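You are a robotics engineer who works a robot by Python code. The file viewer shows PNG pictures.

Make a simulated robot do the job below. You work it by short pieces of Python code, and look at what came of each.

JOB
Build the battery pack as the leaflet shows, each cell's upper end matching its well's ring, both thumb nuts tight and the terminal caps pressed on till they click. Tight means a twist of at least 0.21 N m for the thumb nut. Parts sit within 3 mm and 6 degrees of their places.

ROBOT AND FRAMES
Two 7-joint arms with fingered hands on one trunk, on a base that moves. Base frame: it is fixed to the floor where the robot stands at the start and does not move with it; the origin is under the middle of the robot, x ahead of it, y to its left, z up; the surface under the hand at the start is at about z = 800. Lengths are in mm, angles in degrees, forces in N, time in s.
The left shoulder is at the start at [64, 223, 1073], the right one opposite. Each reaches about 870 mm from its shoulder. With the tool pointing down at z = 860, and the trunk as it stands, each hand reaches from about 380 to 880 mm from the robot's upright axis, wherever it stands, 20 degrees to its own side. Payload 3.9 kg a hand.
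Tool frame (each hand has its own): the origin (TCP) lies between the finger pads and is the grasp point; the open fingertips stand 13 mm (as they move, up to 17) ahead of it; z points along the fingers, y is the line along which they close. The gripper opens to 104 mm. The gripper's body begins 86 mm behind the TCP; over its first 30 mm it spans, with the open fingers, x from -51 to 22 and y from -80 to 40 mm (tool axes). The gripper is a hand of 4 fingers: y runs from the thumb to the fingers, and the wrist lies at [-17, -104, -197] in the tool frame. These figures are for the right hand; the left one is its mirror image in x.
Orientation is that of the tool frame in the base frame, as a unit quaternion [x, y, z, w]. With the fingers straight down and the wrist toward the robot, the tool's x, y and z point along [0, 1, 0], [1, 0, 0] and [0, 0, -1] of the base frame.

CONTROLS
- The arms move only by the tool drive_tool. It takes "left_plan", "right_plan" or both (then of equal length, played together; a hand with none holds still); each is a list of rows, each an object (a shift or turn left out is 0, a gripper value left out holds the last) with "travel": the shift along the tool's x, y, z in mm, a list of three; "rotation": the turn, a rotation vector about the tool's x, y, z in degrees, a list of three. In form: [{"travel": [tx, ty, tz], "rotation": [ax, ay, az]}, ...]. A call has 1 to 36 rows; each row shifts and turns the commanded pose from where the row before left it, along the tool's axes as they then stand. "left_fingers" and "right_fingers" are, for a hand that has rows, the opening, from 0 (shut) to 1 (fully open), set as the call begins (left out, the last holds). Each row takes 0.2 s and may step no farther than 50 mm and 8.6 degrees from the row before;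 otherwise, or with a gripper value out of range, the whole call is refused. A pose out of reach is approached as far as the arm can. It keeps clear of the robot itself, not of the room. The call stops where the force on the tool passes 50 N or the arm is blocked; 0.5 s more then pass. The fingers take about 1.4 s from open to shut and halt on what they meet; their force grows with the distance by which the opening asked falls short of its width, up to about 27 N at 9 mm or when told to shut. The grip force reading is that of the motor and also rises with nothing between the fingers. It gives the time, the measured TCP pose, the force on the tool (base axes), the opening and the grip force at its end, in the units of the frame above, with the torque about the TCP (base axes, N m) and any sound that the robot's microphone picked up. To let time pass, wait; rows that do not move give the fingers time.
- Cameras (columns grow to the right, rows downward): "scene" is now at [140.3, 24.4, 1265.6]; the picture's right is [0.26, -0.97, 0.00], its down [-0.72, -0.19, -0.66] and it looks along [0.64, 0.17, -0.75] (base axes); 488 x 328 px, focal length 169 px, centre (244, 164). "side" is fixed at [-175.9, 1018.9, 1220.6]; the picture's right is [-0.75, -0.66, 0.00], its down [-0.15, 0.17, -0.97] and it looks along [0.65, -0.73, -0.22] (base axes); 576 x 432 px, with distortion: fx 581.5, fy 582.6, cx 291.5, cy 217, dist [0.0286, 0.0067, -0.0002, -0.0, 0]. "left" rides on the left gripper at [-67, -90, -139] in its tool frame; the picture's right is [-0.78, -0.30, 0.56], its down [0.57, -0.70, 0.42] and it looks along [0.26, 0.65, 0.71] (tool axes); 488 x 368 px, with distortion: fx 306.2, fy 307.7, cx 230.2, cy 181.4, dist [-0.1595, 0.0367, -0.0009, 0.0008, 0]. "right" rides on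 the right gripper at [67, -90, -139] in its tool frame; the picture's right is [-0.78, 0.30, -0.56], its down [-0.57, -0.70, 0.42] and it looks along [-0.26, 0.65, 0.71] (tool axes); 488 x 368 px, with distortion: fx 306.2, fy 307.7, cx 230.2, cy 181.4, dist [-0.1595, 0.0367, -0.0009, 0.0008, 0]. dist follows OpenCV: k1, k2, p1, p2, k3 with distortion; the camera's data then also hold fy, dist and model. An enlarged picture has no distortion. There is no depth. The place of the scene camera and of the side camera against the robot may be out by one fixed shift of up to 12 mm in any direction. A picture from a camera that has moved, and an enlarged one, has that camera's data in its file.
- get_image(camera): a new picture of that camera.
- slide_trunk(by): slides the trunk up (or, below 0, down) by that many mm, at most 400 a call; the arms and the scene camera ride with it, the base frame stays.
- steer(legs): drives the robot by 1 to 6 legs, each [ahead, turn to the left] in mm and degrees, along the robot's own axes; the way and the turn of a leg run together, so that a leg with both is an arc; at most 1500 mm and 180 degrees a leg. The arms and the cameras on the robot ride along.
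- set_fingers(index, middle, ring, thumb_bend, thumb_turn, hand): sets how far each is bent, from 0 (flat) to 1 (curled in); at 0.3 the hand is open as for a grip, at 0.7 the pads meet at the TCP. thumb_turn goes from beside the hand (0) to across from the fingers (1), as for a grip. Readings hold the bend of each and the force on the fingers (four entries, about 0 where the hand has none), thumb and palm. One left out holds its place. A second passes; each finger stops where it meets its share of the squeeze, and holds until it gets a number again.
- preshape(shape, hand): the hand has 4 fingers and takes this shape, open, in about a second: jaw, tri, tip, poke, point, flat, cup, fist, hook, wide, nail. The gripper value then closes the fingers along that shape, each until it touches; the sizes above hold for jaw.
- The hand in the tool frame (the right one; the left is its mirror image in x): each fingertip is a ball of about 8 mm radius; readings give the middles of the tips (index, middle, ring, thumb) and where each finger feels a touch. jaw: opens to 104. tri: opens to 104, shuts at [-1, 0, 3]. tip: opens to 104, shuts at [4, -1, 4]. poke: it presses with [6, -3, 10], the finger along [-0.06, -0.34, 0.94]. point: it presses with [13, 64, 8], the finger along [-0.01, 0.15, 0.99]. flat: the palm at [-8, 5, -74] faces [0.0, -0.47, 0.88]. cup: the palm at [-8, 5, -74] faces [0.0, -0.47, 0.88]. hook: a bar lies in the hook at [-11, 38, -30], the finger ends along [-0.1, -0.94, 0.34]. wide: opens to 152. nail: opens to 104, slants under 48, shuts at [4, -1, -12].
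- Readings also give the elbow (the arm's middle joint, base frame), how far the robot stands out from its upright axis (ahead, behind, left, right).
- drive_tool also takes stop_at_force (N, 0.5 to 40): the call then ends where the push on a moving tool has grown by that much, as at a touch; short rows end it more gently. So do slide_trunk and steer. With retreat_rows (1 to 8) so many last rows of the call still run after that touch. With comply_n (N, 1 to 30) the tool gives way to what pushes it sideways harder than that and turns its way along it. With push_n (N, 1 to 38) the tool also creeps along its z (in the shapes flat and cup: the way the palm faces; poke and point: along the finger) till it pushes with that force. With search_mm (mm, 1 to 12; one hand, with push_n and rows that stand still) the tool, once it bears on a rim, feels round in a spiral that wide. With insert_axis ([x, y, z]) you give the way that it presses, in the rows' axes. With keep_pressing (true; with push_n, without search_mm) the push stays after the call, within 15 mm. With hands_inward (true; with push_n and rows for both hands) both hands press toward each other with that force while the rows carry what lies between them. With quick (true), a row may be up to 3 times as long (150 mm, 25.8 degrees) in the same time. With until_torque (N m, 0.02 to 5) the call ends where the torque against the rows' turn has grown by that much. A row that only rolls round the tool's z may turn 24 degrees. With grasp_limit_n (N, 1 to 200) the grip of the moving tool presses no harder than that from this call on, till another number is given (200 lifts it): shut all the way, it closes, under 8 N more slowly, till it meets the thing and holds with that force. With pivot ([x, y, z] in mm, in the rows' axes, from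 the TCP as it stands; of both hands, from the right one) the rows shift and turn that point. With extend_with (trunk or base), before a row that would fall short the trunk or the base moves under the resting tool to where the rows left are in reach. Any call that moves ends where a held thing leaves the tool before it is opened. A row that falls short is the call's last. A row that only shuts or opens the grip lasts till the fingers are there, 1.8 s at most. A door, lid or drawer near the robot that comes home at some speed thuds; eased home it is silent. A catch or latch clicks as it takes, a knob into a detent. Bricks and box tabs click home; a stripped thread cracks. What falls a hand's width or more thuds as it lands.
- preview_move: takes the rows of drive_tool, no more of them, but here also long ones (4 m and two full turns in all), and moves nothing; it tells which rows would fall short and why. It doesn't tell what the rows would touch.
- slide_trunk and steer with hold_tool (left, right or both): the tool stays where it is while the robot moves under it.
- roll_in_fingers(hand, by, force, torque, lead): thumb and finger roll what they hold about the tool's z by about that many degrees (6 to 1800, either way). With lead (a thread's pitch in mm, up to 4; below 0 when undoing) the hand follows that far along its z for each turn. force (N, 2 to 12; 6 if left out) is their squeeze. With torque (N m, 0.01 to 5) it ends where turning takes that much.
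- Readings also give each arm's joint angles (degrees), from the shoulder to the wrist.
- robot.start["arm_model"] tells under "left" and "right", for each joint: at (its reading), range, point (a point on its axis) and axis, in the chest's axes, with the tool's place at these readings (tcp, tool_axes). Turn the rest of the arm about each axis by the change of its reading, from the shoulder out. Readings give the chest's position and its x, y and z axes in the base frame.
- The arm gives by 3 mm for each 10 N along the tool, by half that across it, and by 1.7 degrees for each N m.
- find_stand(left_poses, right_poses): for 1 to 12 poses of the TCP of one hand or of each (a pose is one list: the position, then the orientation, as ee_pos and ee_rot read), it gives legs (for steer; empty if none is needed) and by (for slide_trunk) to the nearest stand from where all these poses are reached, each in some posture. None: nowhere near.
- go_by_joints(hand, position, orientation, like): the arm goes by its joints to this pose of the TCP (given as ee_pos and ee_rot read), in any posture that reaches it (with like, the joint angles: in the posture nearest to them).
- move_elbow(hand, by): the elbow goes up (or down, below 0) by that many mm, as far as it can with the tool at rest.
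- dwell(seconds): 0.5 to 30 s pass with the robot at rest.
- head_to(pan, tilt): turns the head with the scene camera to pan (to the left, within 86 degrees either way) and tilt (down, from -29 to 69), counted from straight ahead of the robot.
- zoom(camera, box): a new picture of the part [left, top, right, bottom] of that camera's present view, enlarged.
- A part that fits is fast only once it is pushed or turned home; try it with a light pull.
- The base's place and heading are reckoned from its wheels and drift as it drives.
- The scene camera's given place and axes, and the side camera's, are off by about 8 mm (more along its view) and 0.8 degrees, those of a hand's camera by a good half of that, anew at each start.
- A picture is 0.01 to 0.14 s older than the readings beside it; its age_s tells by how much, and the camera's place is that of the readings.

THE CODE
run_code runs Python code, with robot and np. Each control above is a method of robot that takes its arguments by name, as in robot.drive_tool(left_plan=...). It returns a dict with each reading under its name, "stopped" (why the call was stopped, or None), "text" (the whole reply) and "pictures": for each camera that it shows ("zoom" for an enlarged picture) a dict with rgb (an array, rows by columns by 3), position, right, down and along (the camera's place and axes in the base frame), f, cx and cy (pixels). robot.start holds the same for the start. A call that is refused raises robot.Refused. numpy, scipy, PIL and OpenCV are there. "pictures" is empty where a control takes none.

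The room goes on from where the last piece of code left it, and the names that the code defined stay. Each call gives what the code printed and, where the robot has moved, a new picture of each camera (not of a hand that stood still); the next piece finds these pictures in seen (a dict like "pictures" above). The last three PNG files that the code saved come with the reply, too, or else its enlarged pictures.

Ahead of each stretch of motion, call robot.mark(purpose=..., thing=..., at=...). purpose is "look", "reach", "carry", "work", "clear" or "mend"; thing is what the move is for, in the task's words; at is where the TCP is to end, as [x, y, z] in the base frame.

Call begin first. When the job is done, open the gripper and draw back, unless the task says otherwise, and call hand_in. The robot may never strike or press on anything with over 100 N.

Request:
begin()

```text
The code runs in /workdir/runs/start0.
t: 0.0
left_ee_pos: [390.7, 463.1, 1069.3]
left_ee_rot: [0.707, 0.708, 0.0, 0.0]
left_force: [-0.4, -0.3, 0.6]
left_ft_torque: [-0.01, -0.01, -0.06]
left_gripper_width: 103.6
left_gripper_force: 0.1
left_shape: jaw
left_bend: [0.3, 0.3, 0.3, 0.3, 0.98]
left_finger forces: [0.0, 0.0, 0.0, 0.1, 0.1, 0.1]
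left_fingertips: [[-11.7, 58.3, 2.7], [10.8, 59.3, 4.4], [34.9, 60.4, 0.3], [0.1, -60.4, 0.7]]
left_joint angles: [-16.2, 73.4, 58.8, 126.7, 88.1, -98.9, 19.6]
left_elbow: [39.8, 505.5, 1018.3]
right_ee_pos: [612.3, -5.0, 1080.8]
right_ee_rot: [0.707, 0.707, 0.0, 0.0]
right_force: [-0.8, 0.2, 0.0]
right_ft_torque: [-0.01, -0.01, -0.01]
right_gripper_width: 103.3
right_gripper_force: 0.1
right_shape: jaw
right_bend: [0.3, 0.3, 0.3, 0.3, 0.98]
right_finger forces: [0.1, 0.0, 0.0, 0.1, 0.0, 0.1]
right_fingertips: [[12.2, 59.5, 2.9], [-11.1, 59.5, 3.9], [-35.2, 59.3, 0.4], [-0.4, -60.1, 0.7]]
right_joint angles: [98.5, 45.8, -60.1, 78.3, -108.2, 88.7, -128.1]
right_elbow: [350.8, -309.5, 1178.3]
trunk travel left (down, up): [-525.0, 415.0]
robot x, y, heading: [-1.1, 1.6, 0.1]
stands out: [690.0, 235.0, 571.0, 384.0]
chest position: [-0.7, -0.5, 1072.3]
chest axes: [[1.0, 0.0, -0.0002], [0.0, 1.0, -0.0001], [0.0002, 0.0001, 1.0]]
head pan, tilt: [15.0, 48.5]
at 0 s; pictures: scene, right, left, side
```

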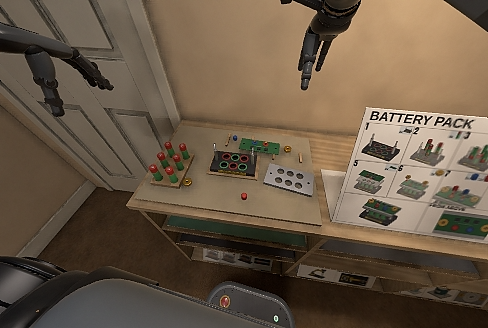

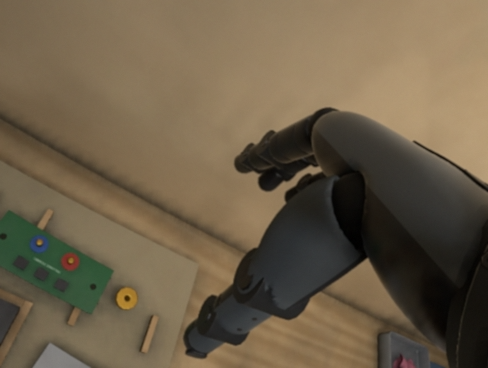

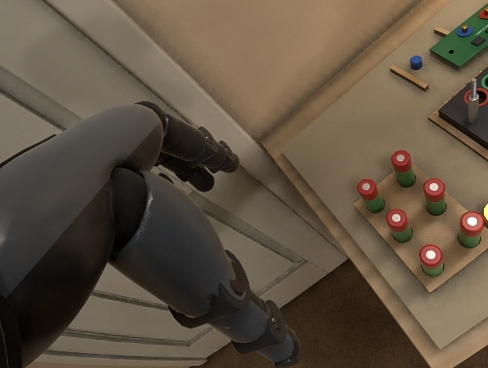

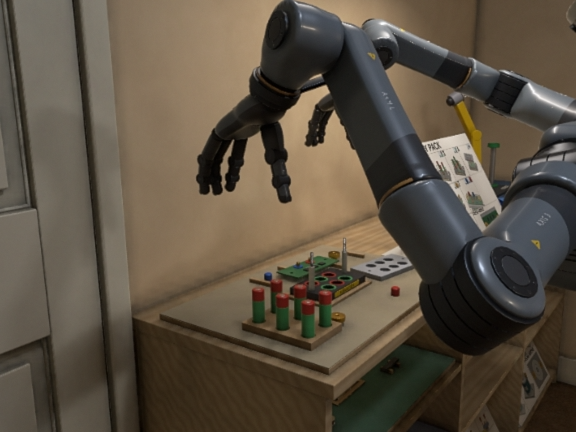

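```python
from PIL import Image
import cv2
def save(p,name):
    Image.fromarray(p['rgb']).save(name)
def Z(cam,box,name=None):
    r=robot.zoom(camera=cam,box=box)
    p=r['pictures']['zoom']
    if name: save(p,name)
    return p
print(robot.start.keys())
z1=Z('scene',[325,100,488,245],'a.png')
z2=Z('scene',[135,120,325,220],'b.png')
print({k:v for k,v in z1.items() if k!='rgb'}, z1['rgb'].shape)
```

```text
dict_keys(['stopped', 'text', 't', 'left_ee_pos', 'left_ee_rot', 'left_force', 'left_ft_torque', 'left_gripper_width', 'left_gripper_force', 'left_shape', 'left_bend', 'left_finger forces', 'left_fingertips', 'left_joint angles', 'left_elbow', 'right_ee_pos', 'right_ee_rot', 'right_force', 'right_ft_torque', 'right_gripper_width', 'right_gripper_force', 'right_shape', 'right_bend', 'right_finger forces', 'right_fingertips', 'right_joint angles', 'right_elbow', 'trunk travel left (down, up)', 'robot x, y, heading', 'stands out', 'chest position', 'chest axes', 'head pan, tilt', 'pictures', 'arm_model'])
{'position': array([ 140.3,   24.4, 1265.6]), 'right': array([ 2.594e-01, -9.658e-01,  1.000e-04]), 'down': array([-0.7235, -0.1944, -0.6624]), 'along': array([ 0.6398,  0.1717, -0.7491]), 'f': 382.9, 'cx': -63.9, 'cy': 144.8, 'age_s': 0.017} (328, 488, 3)
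at 0 s; pictures: a.png, b.png
```

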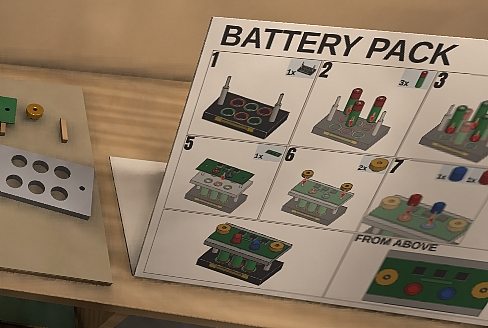

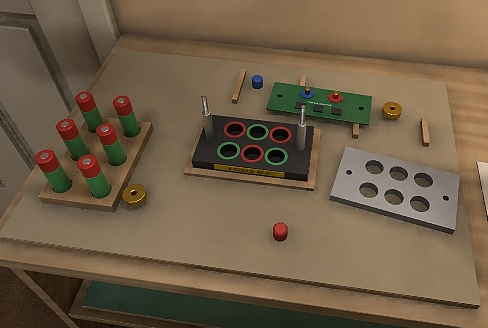

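```python
robot.mark(purpose="look",thing="leaflet",at=[612,-5,1081])
r=robot.head_to(pan=-30,tilt=38)
p=robot.get_image(camera='scene')['pictures']['scene']
save(p,'a.png')
print({k:v for k,v in p.items() if k!='rgb'})
```

```text
{'position': array([ 140.3,  -51.8, 1283.7]), 'right': array([-5.003e-01, -8.659e-01,  2.000e-04]), 'down': array([-0.5333,  0.308 , -0.7878]), 'along': array([ 0.6821, -0.3942, -0.6159]), 'f': 169.3, 'cx': 244.0, 'cy': 164.0, 'age_s': 0.038}
at 2 s; pictures: scene, side, a.png
```

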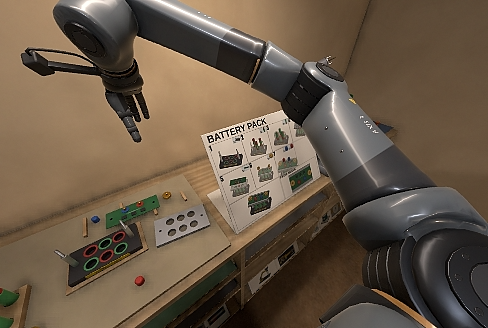

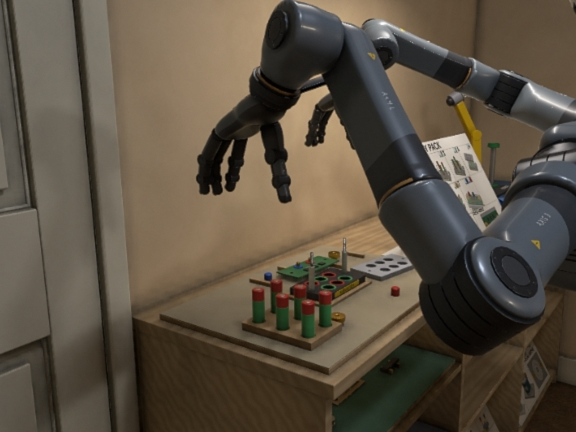

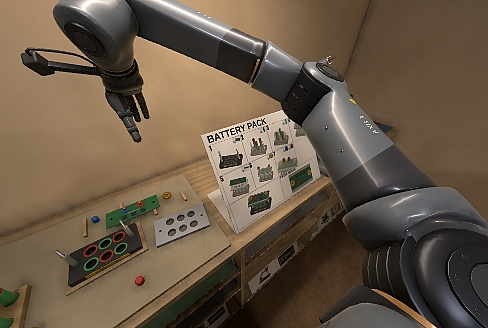

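```python
def up(p,name,s=2):
    im=Image.fromarray(p['rgb']); im=im.resize((im.width*s,im.height*s),Image.LANCZOS); im.save(name)
up(Z('scene',[195,105,335,235]),'a.png')
up(Z('scene',[240,110,321,165]),'b.png')
up(Z('scene',[250,145,331,200]),'c.png')
```

```text
at 2 s; pictures: a.png, b.png, c.png
```

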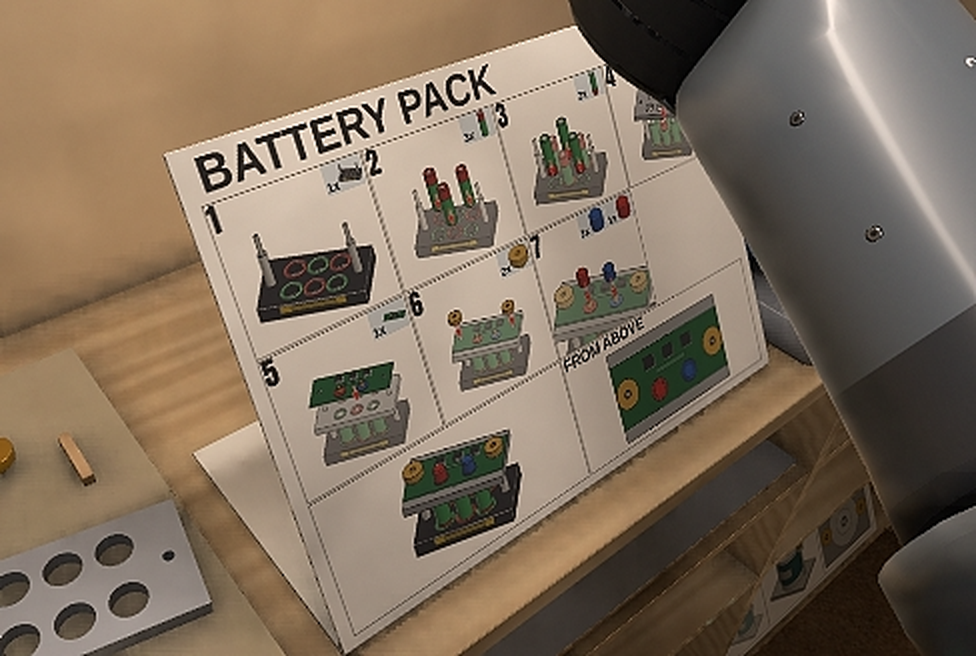

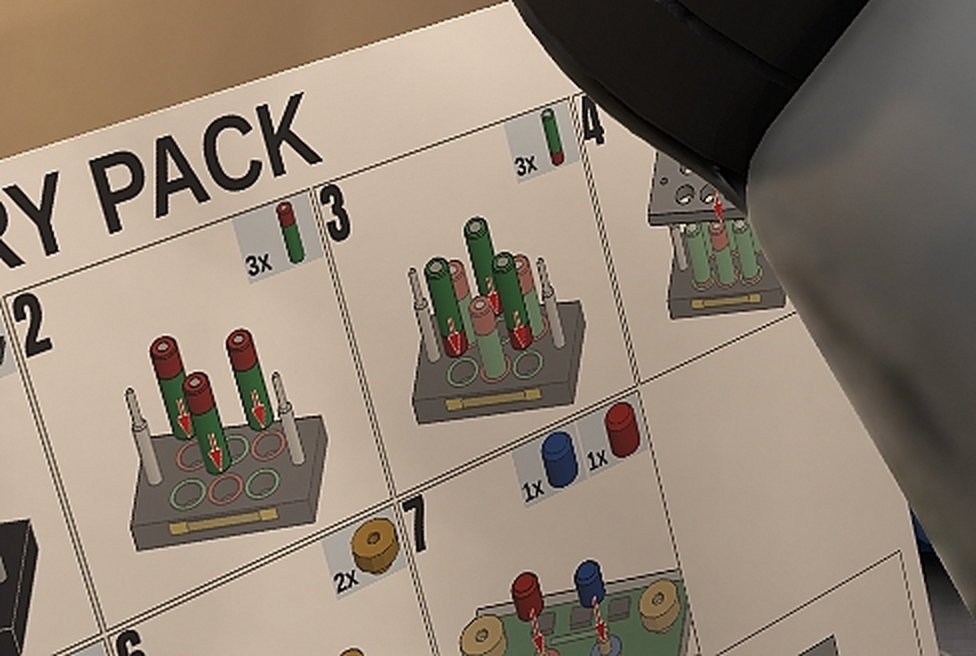

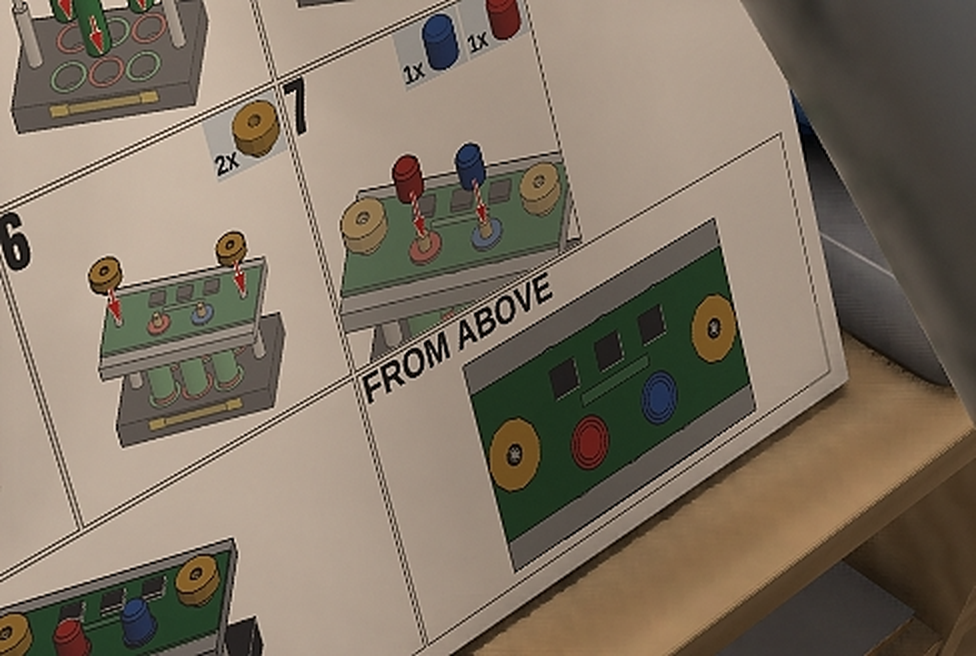

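```python
up(Z('scene',[205,135,275,200]),'a.png')
up(Z('scene',[215,165,296,230]),'b.png')
up(Z('side',[410,125,520,235]),'c.png')
```

```text
at 2 s; pictures: a.png, b.png, c.png
```

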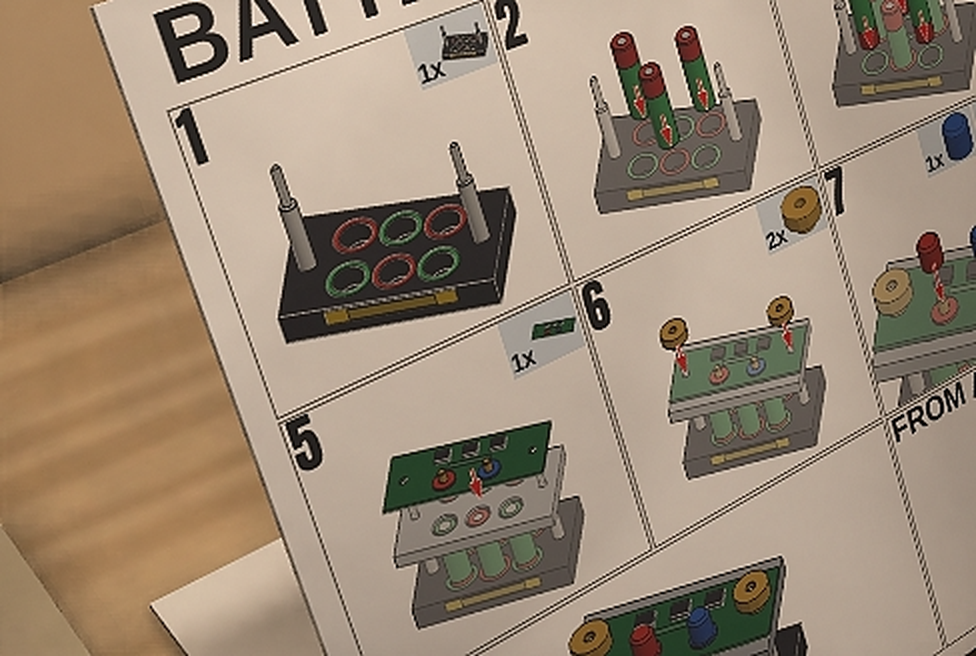

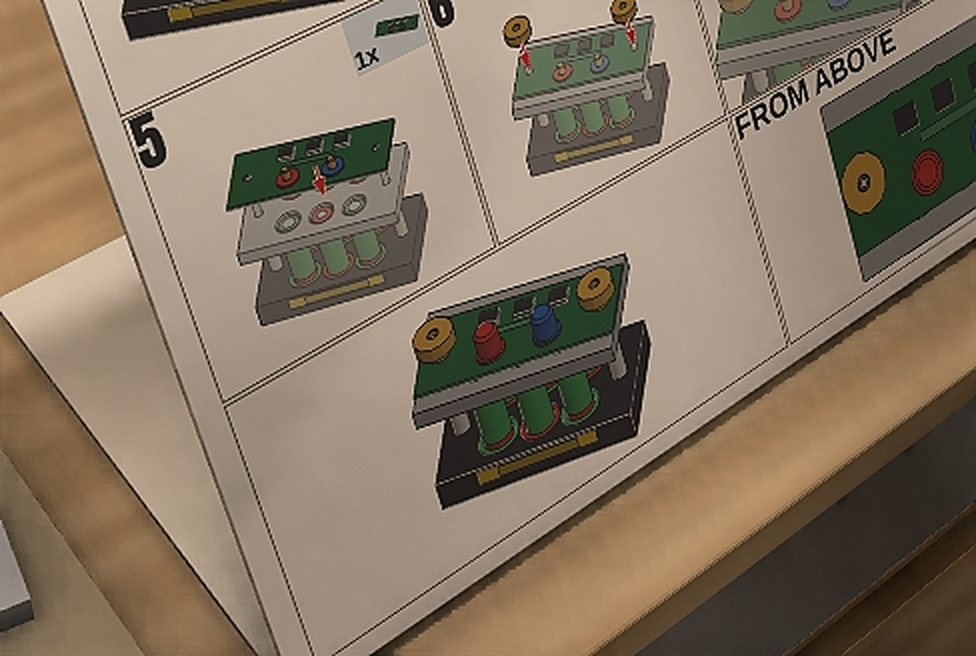

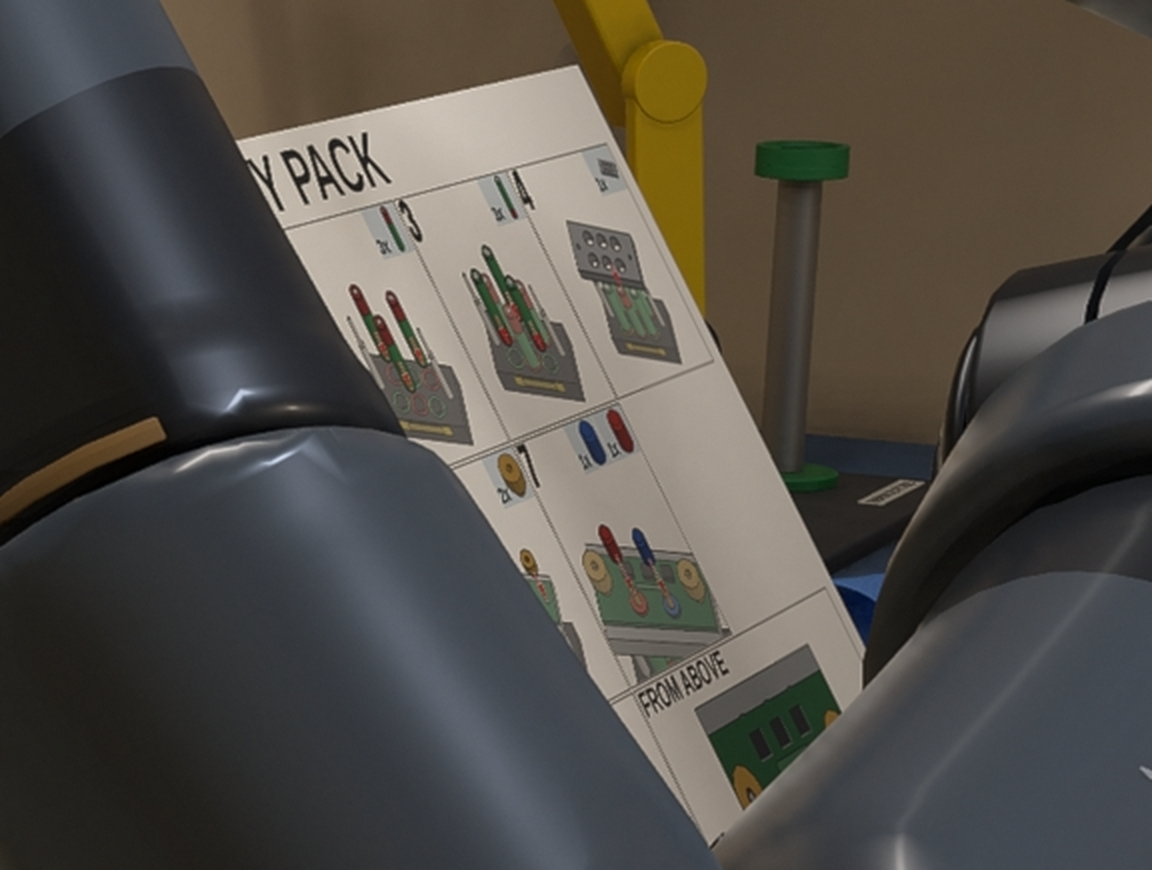

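```python
zs1=Z('side',[230,225,420,360]);up(zs1,'a.png')
zh1=Z('scene',[45,205,165,300]);up(zh1,'b.png')
zh2=Z('scene',[80,180,220,260]);up(zh2,'c.png')
for z in (zs1,zh1,zh2): print({k:v for k,v in z.items() if k!='rgb'})
```

```text
{'position': array([-175.9, 1018.9, 1220.6]), 'right': array([-0.7484, -0.6632,  0.    ]), 'down': array([-0.149 ,  0.1681, -0.9745]), 'along': array([ 0.6463, -0.7293, -0.2246]), 'f': 1764.2, 'cx': 186.5, 'cy': -10.8, 'age_s': 0.027}
{'position': array([ 140.3,  -51.8, 1283.7]), 'right': array([-5.003e-01, -8.659e-01,  2.000e-04]), 'down': array([-0.5333,  0.308 , -0.7878]), 'along': array([ 0.6821, -0.3942, -0.6159]), 'f': 584.5, 'cx': 723.9, 'cy': -141.6, 'age_s': 0.038}
{'position': array([ 140.3,  -51.8, 1283.7]), 'right': array([-5.003e-01, -8.659e-01,  2.000e-04]), 'down': array([-0.5333,  0.308 , -0.7878]), 'along': array([ 0.6821, -0.3942, -0.6159]), 'f': 590.1, 'cx': 571.7, 'cy': -31.2, 'age_s': 0.038}
at 2 s; pictures: a.png, b.png, c.png
```

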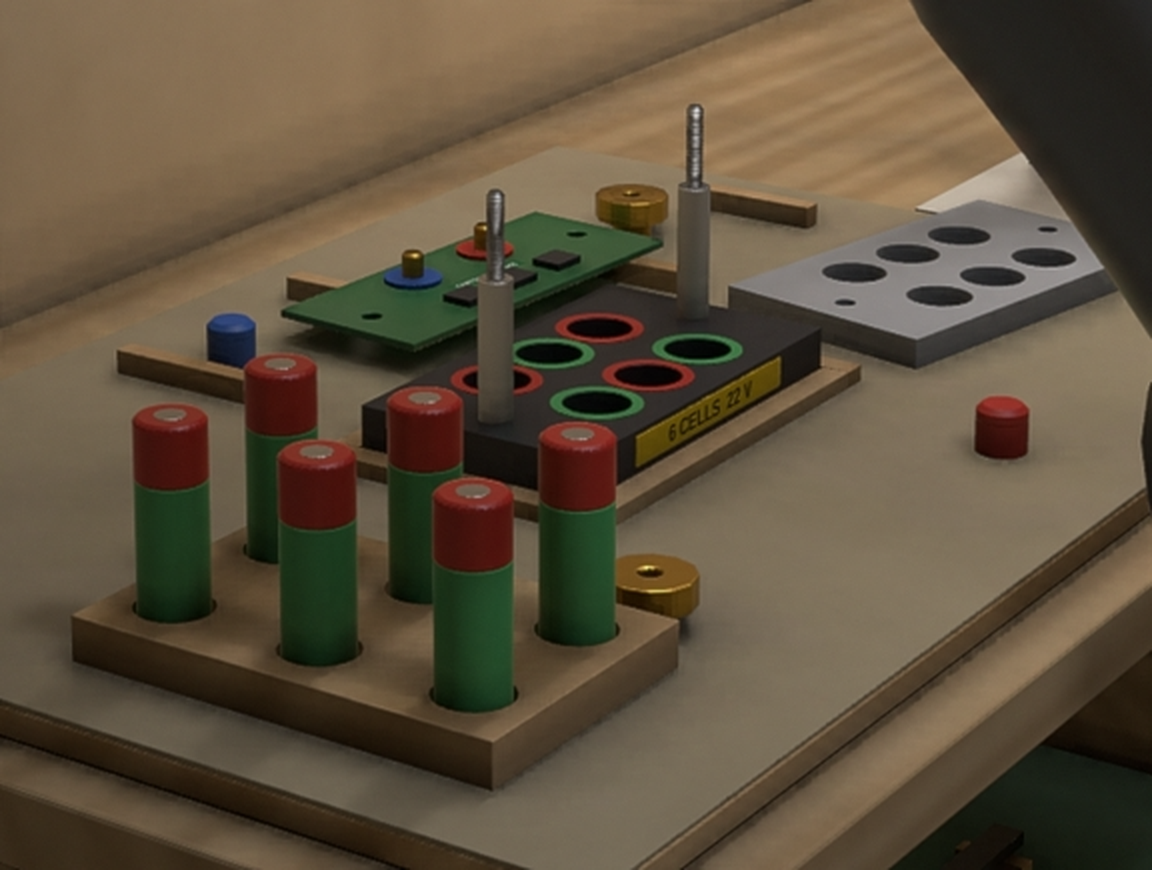

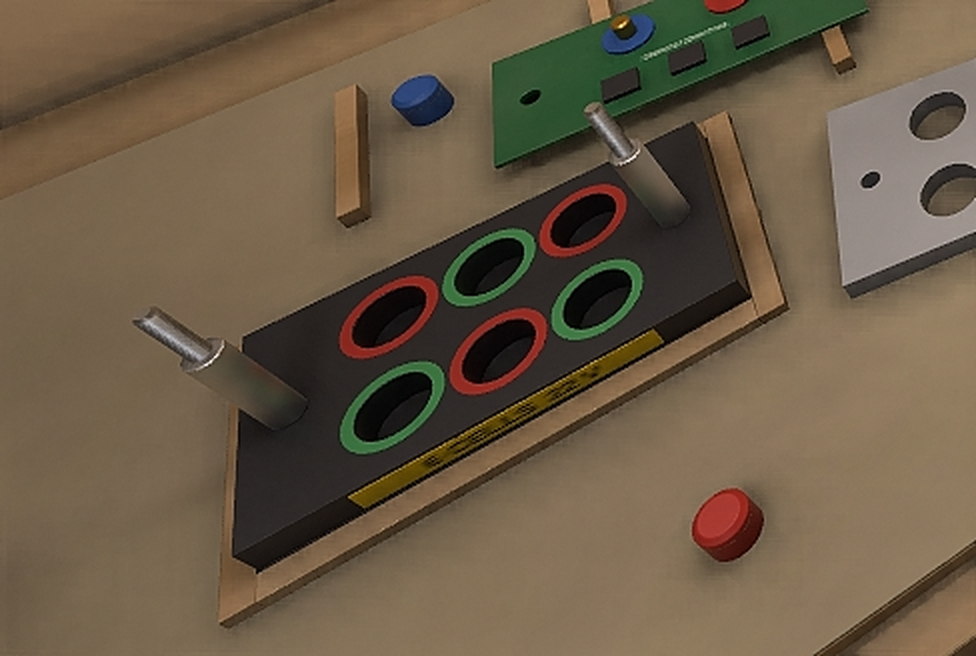

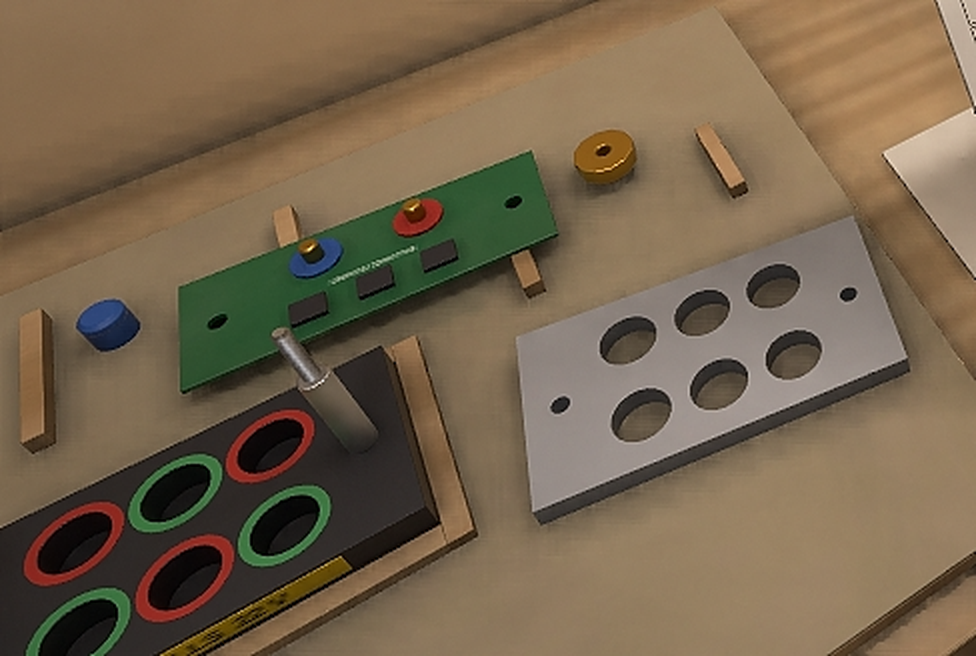

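```python
import pickle, os
shots={}
def shot(name,cam,box):
    p=Z(cam,box); p['cam']=cam; shots[name]=p; return p
shot('h1_base','scene',[52,215,152,290])
shot('h1_board','scene',[78,185,178,245])
shot('h1_plate','scene',[140,185,230,255])
robot.mark(purpose="look",thing="battery pack parts",at=[612,-5,1081])
r=robot.head_to(pan=14,tilt=50)
p=robot.get_image(camera='scene')['pictures']['scene']
save(p,'a.png')
print({k:v for k,v in p.items() if k!='rgb'})
import json
print(json.dumps(robot.start['arm_model'],default=lambda o:o.tolist()))
```

```text
{'position': array([ 139.1,   22.1, 1263.3]), 'right': array([ 2.396e-01, -9.709e-01,  1.000e-04]), 'down': array([-0.7432, -0.1835, -0.6434]), 'along': array([ 0.6247,  0.1541, -0.7655]), 'f': 169.3, 'cx': 244.0, 'cy': 164.0, 'age_s': 0.016}
{"left": {"at": [-16.16, 73.37, 58.77, 126.71, 88.13, -98.88, 19.62], "range": [[-66.0, 170.0], [-23.0, 147.0], [-147.0, 147.0], [2.0, 144.0], [-164.0, 164.0], [-115.0, 115.0], [-172.0, 172.0]], "point": [[69.8, 153.4, 0.1], [64.1, 222.7, 0.9], [50.7, 305.2, -22.1], [40.1, 506.7, -56.3], [119.7, 498.5, 23.6], [286.9, 479.5, 194.4], [320.0, 479.5, 150.5]], "axis": [[0.0, -0.9553, -0.2957], [0.9605, 0.0823, -0.2657], [0.1549, -0.9517, 0.2651], [0.7015, -0.083, -0.7078], [-0.6502, 0.3319, -0.6834], [-0.2686, -0.9419, -0.2019], [-0.6018, 0.0005, 0.7986]], "slides": [false, false, false, false, false, false, false], "tcp": [391.3, 462.6, -2.1], "tool_axes": [[0.0005, 1.0, -0.0002], [1.0, -0.0005, 0.0], [0.0, -0.0002, -1.0]]}, "right": {"at": [98.55, 45.84, -60.09, 78.3, -108.15, 88.7, -128.07], "range": [[-66.0, 170.0], [-23.0, 147.0], [-147.0, 147.0], [2.0, 144.0], [-164.0, 164.0], [-115.0, 115.0], [-172.0, 172.0]], "point": [[69.8, -153.7, 0.1], [90.1, -216.2, 22.6], [165.4, -252.6, 45.7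], [351.1, -311.0, 108.7], [429.6, -242.8, 153.2], [508.1, -22.4, 205.8], [541.2, -22.4, 161.9]], "axis": [[0.0, -0.9554, 0.2954], [0.1487, -0.2921, -0.9448], [0.8678, -0.4195, 0.2663], [-0.3654, -0.1754, 0.9142], [0.5058, 0.7871, 0.3532], [-0.6287, 0.6166, -0.4738], [0.602, 0.0002, -0.7985]], "slides": [false, false, false, false, false, false, false], "tcp": [612.6, -5.6, 9.3], "tool_axes": [[-0.0001, 1.0, 0.0002], [1.0, 0.0001, 0.0002], [0.0002, 0.0002, -1.0]]}}
at 3 s; pictures: scene, side, a.png
```

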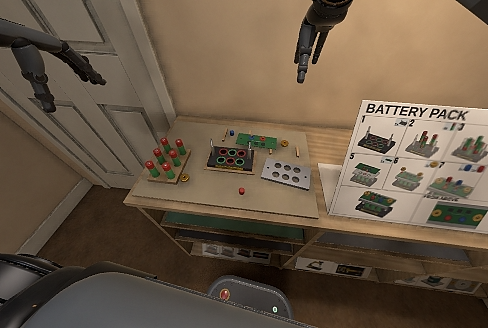

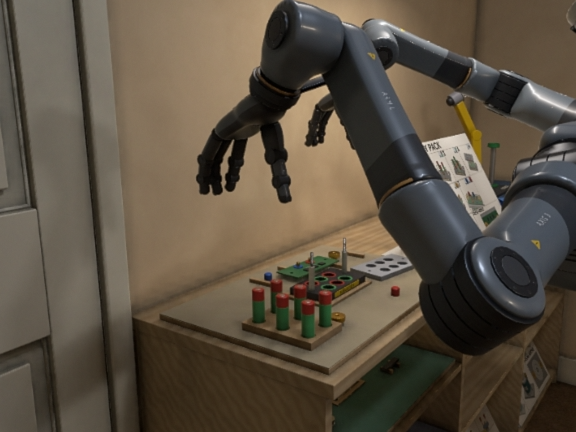

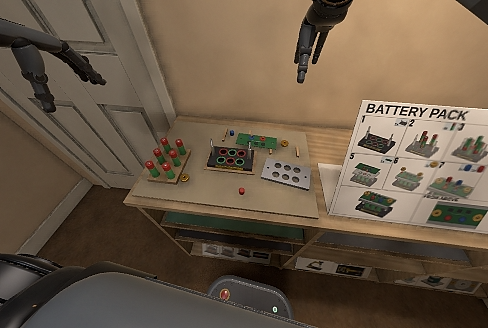

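```python
up(shot('h2_base','scene',[192,128,274,183]),'a.png')
up(shot('h2_rack','scene',[125,130,207,190]),'b.png')
up(shot('h2_plate','scene',[235,128,325,198]),'c.png')
```

```text
at 3 s; pictures: a.png, b.png, c.png
```

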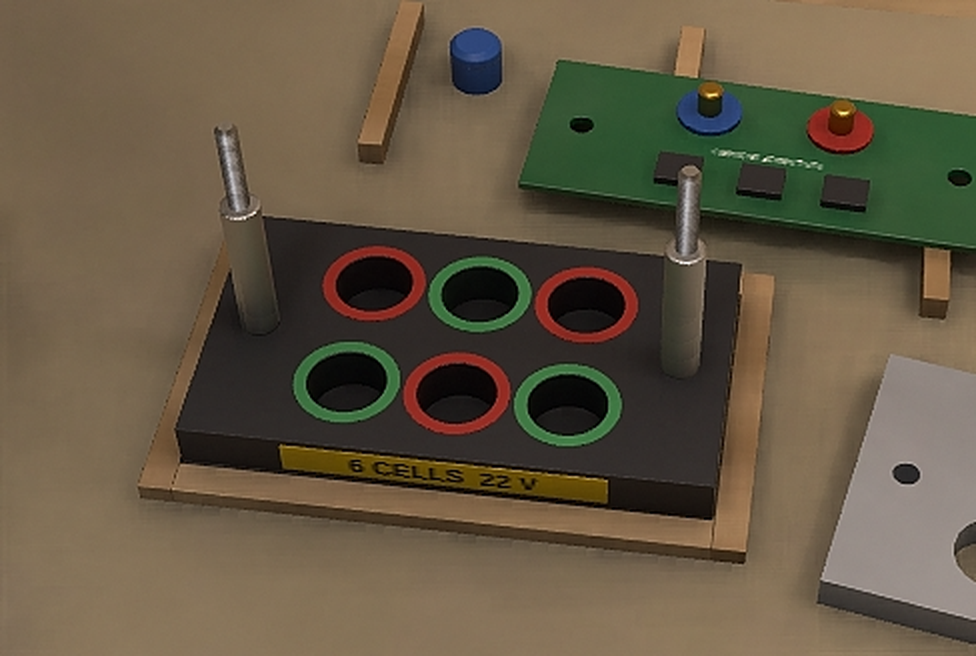

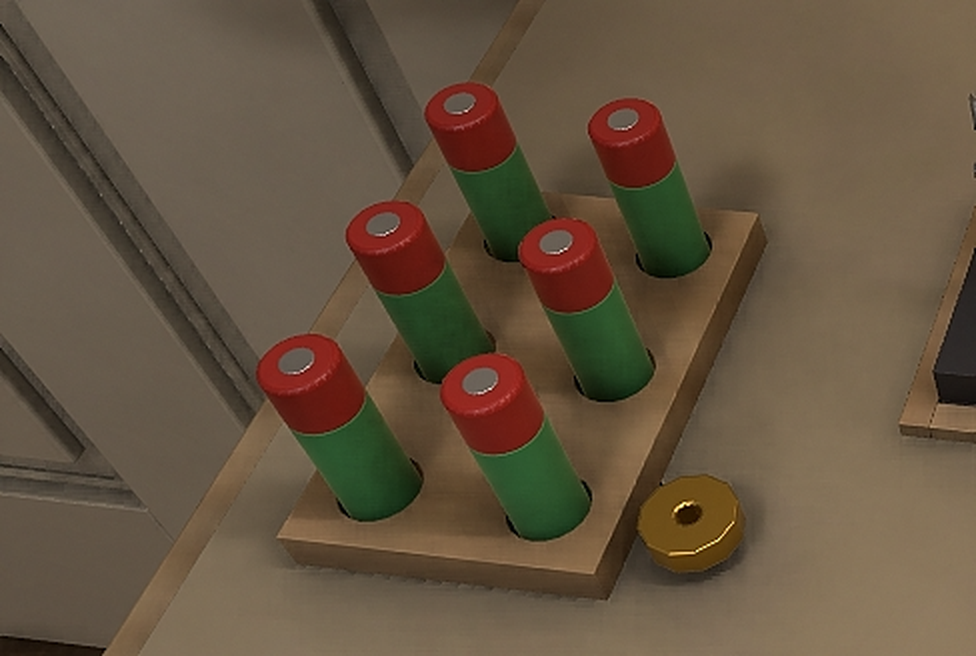

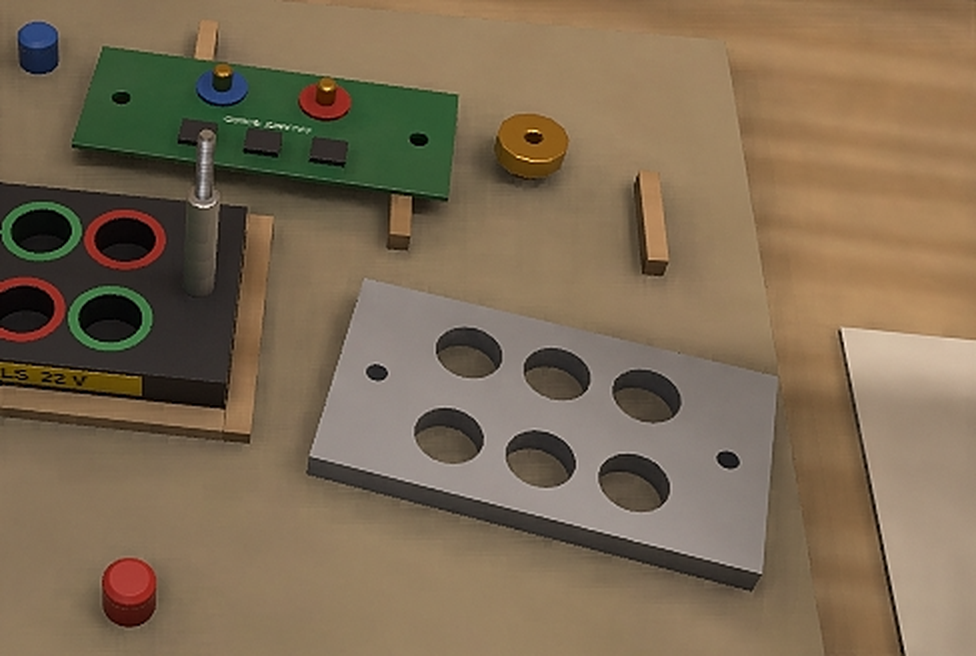

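```python
up(shot('l0_rack','left',[335,140,488,300]),'a.png')
up(shot('l0_base','left',[370,0,488,150]),'b.png')
up(shot('r0_board','right',[0,195,200,368]),'c.png')
for n in ['l0_rack','l0_base','r0_board']: print({k:v for k,v in shots[n].items() if k!='rgb'})
```

```text
{'position': array([ 302. ,  396.3, 1208.5]), 'right': array([-0.2977, -0.7749, -0.5576]), 'down': array([-0.7008,  0.5739, -0.4235]), 'along': array([ 0.6483,  0.2648, -0.7139]), 'f': 624.1, 'cx': -138.3, 'cy': 94.0, 'age_s': 0.03, 'cam': 'left'}
{'position': array([ 302. ,  396.3, 1208.5]), 'right': array([-0.2977, -0.7749, -0.5576]), 'down': array([-0.7008,  0.5739, -0.4235]), 'along': array([ 0.6483,  0.2648, -0.7139]), 'f': 633.3, 'cx': -147.5, 'cy': 439.2, 'age_s': 0.03, 'cam': 'left'}
{'position': array([ 523.1,   61.3, 1220.5]), 'right': array([ 0.2959, -0.7751,  0.5583]), 'down': array([-0.7013, -0.5731, -0.424 ]), 'along': array([ 0.6487, -0.266 , -0.7131]), 'f': 557.3, 'cx': 517.4, 'cy': -24.7, 'age_s': 0.021, 'cam': 'right'}
at 3 s; pictures: a.png, b.png, c.png
```

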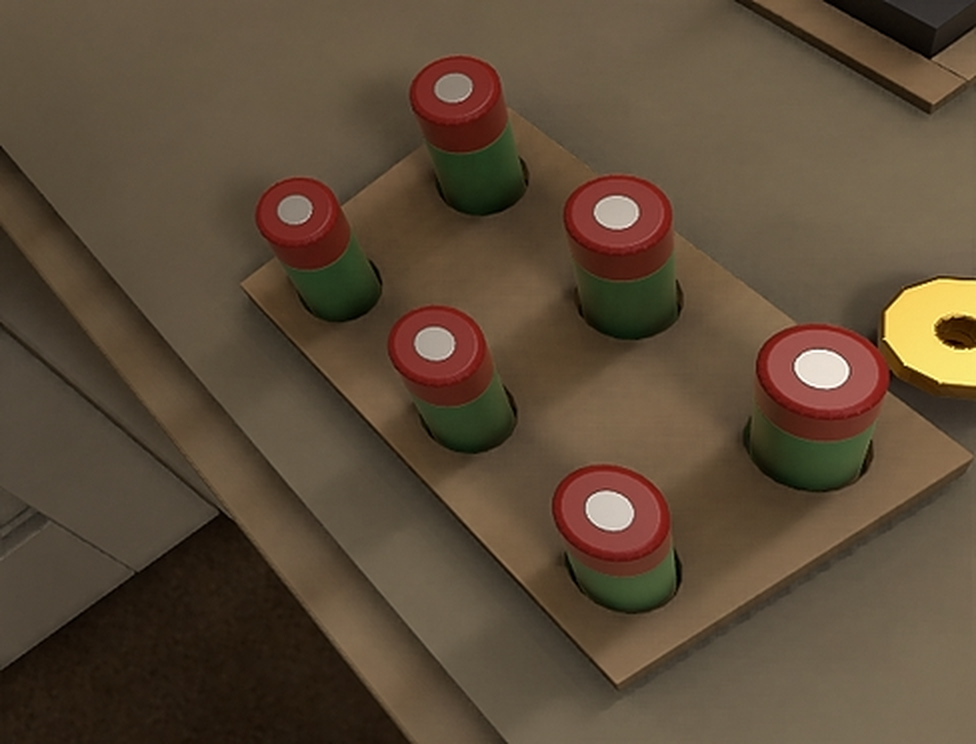

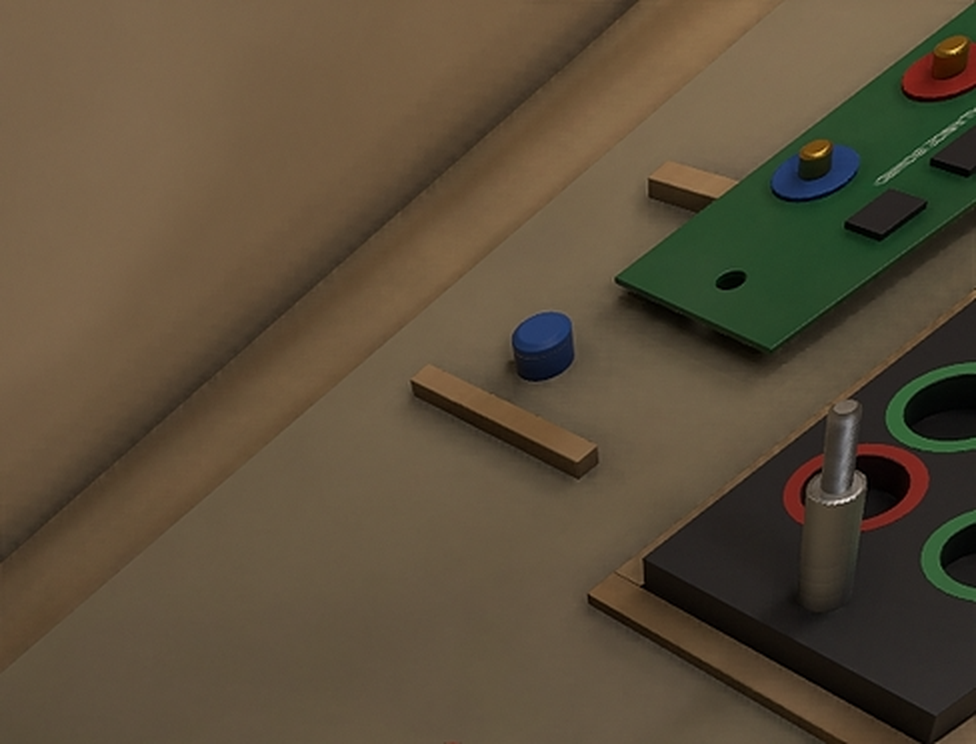

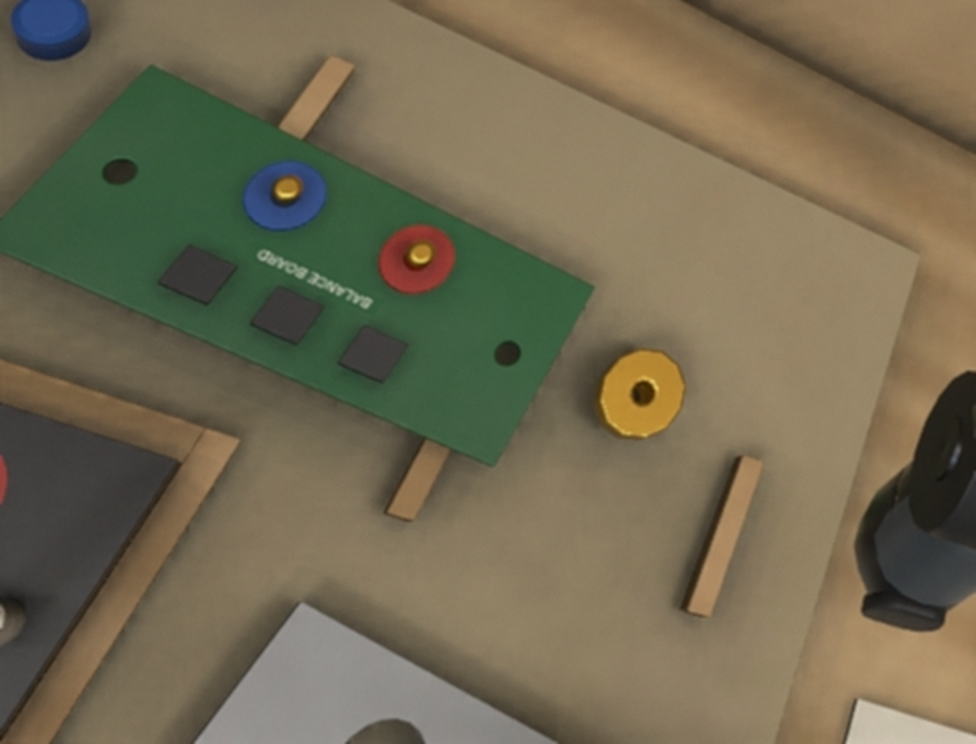

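```python
up(shot('s_rack','side',[238,272,354,352]),'a.png')
up(shot('s_base','side',[270,232,378,312]),'b.png')
up(shot('s_plate','side',[335,235,431,307]),'c.png')
```

```text
at 3 s; pictures: a.png, b.png, c.png
```

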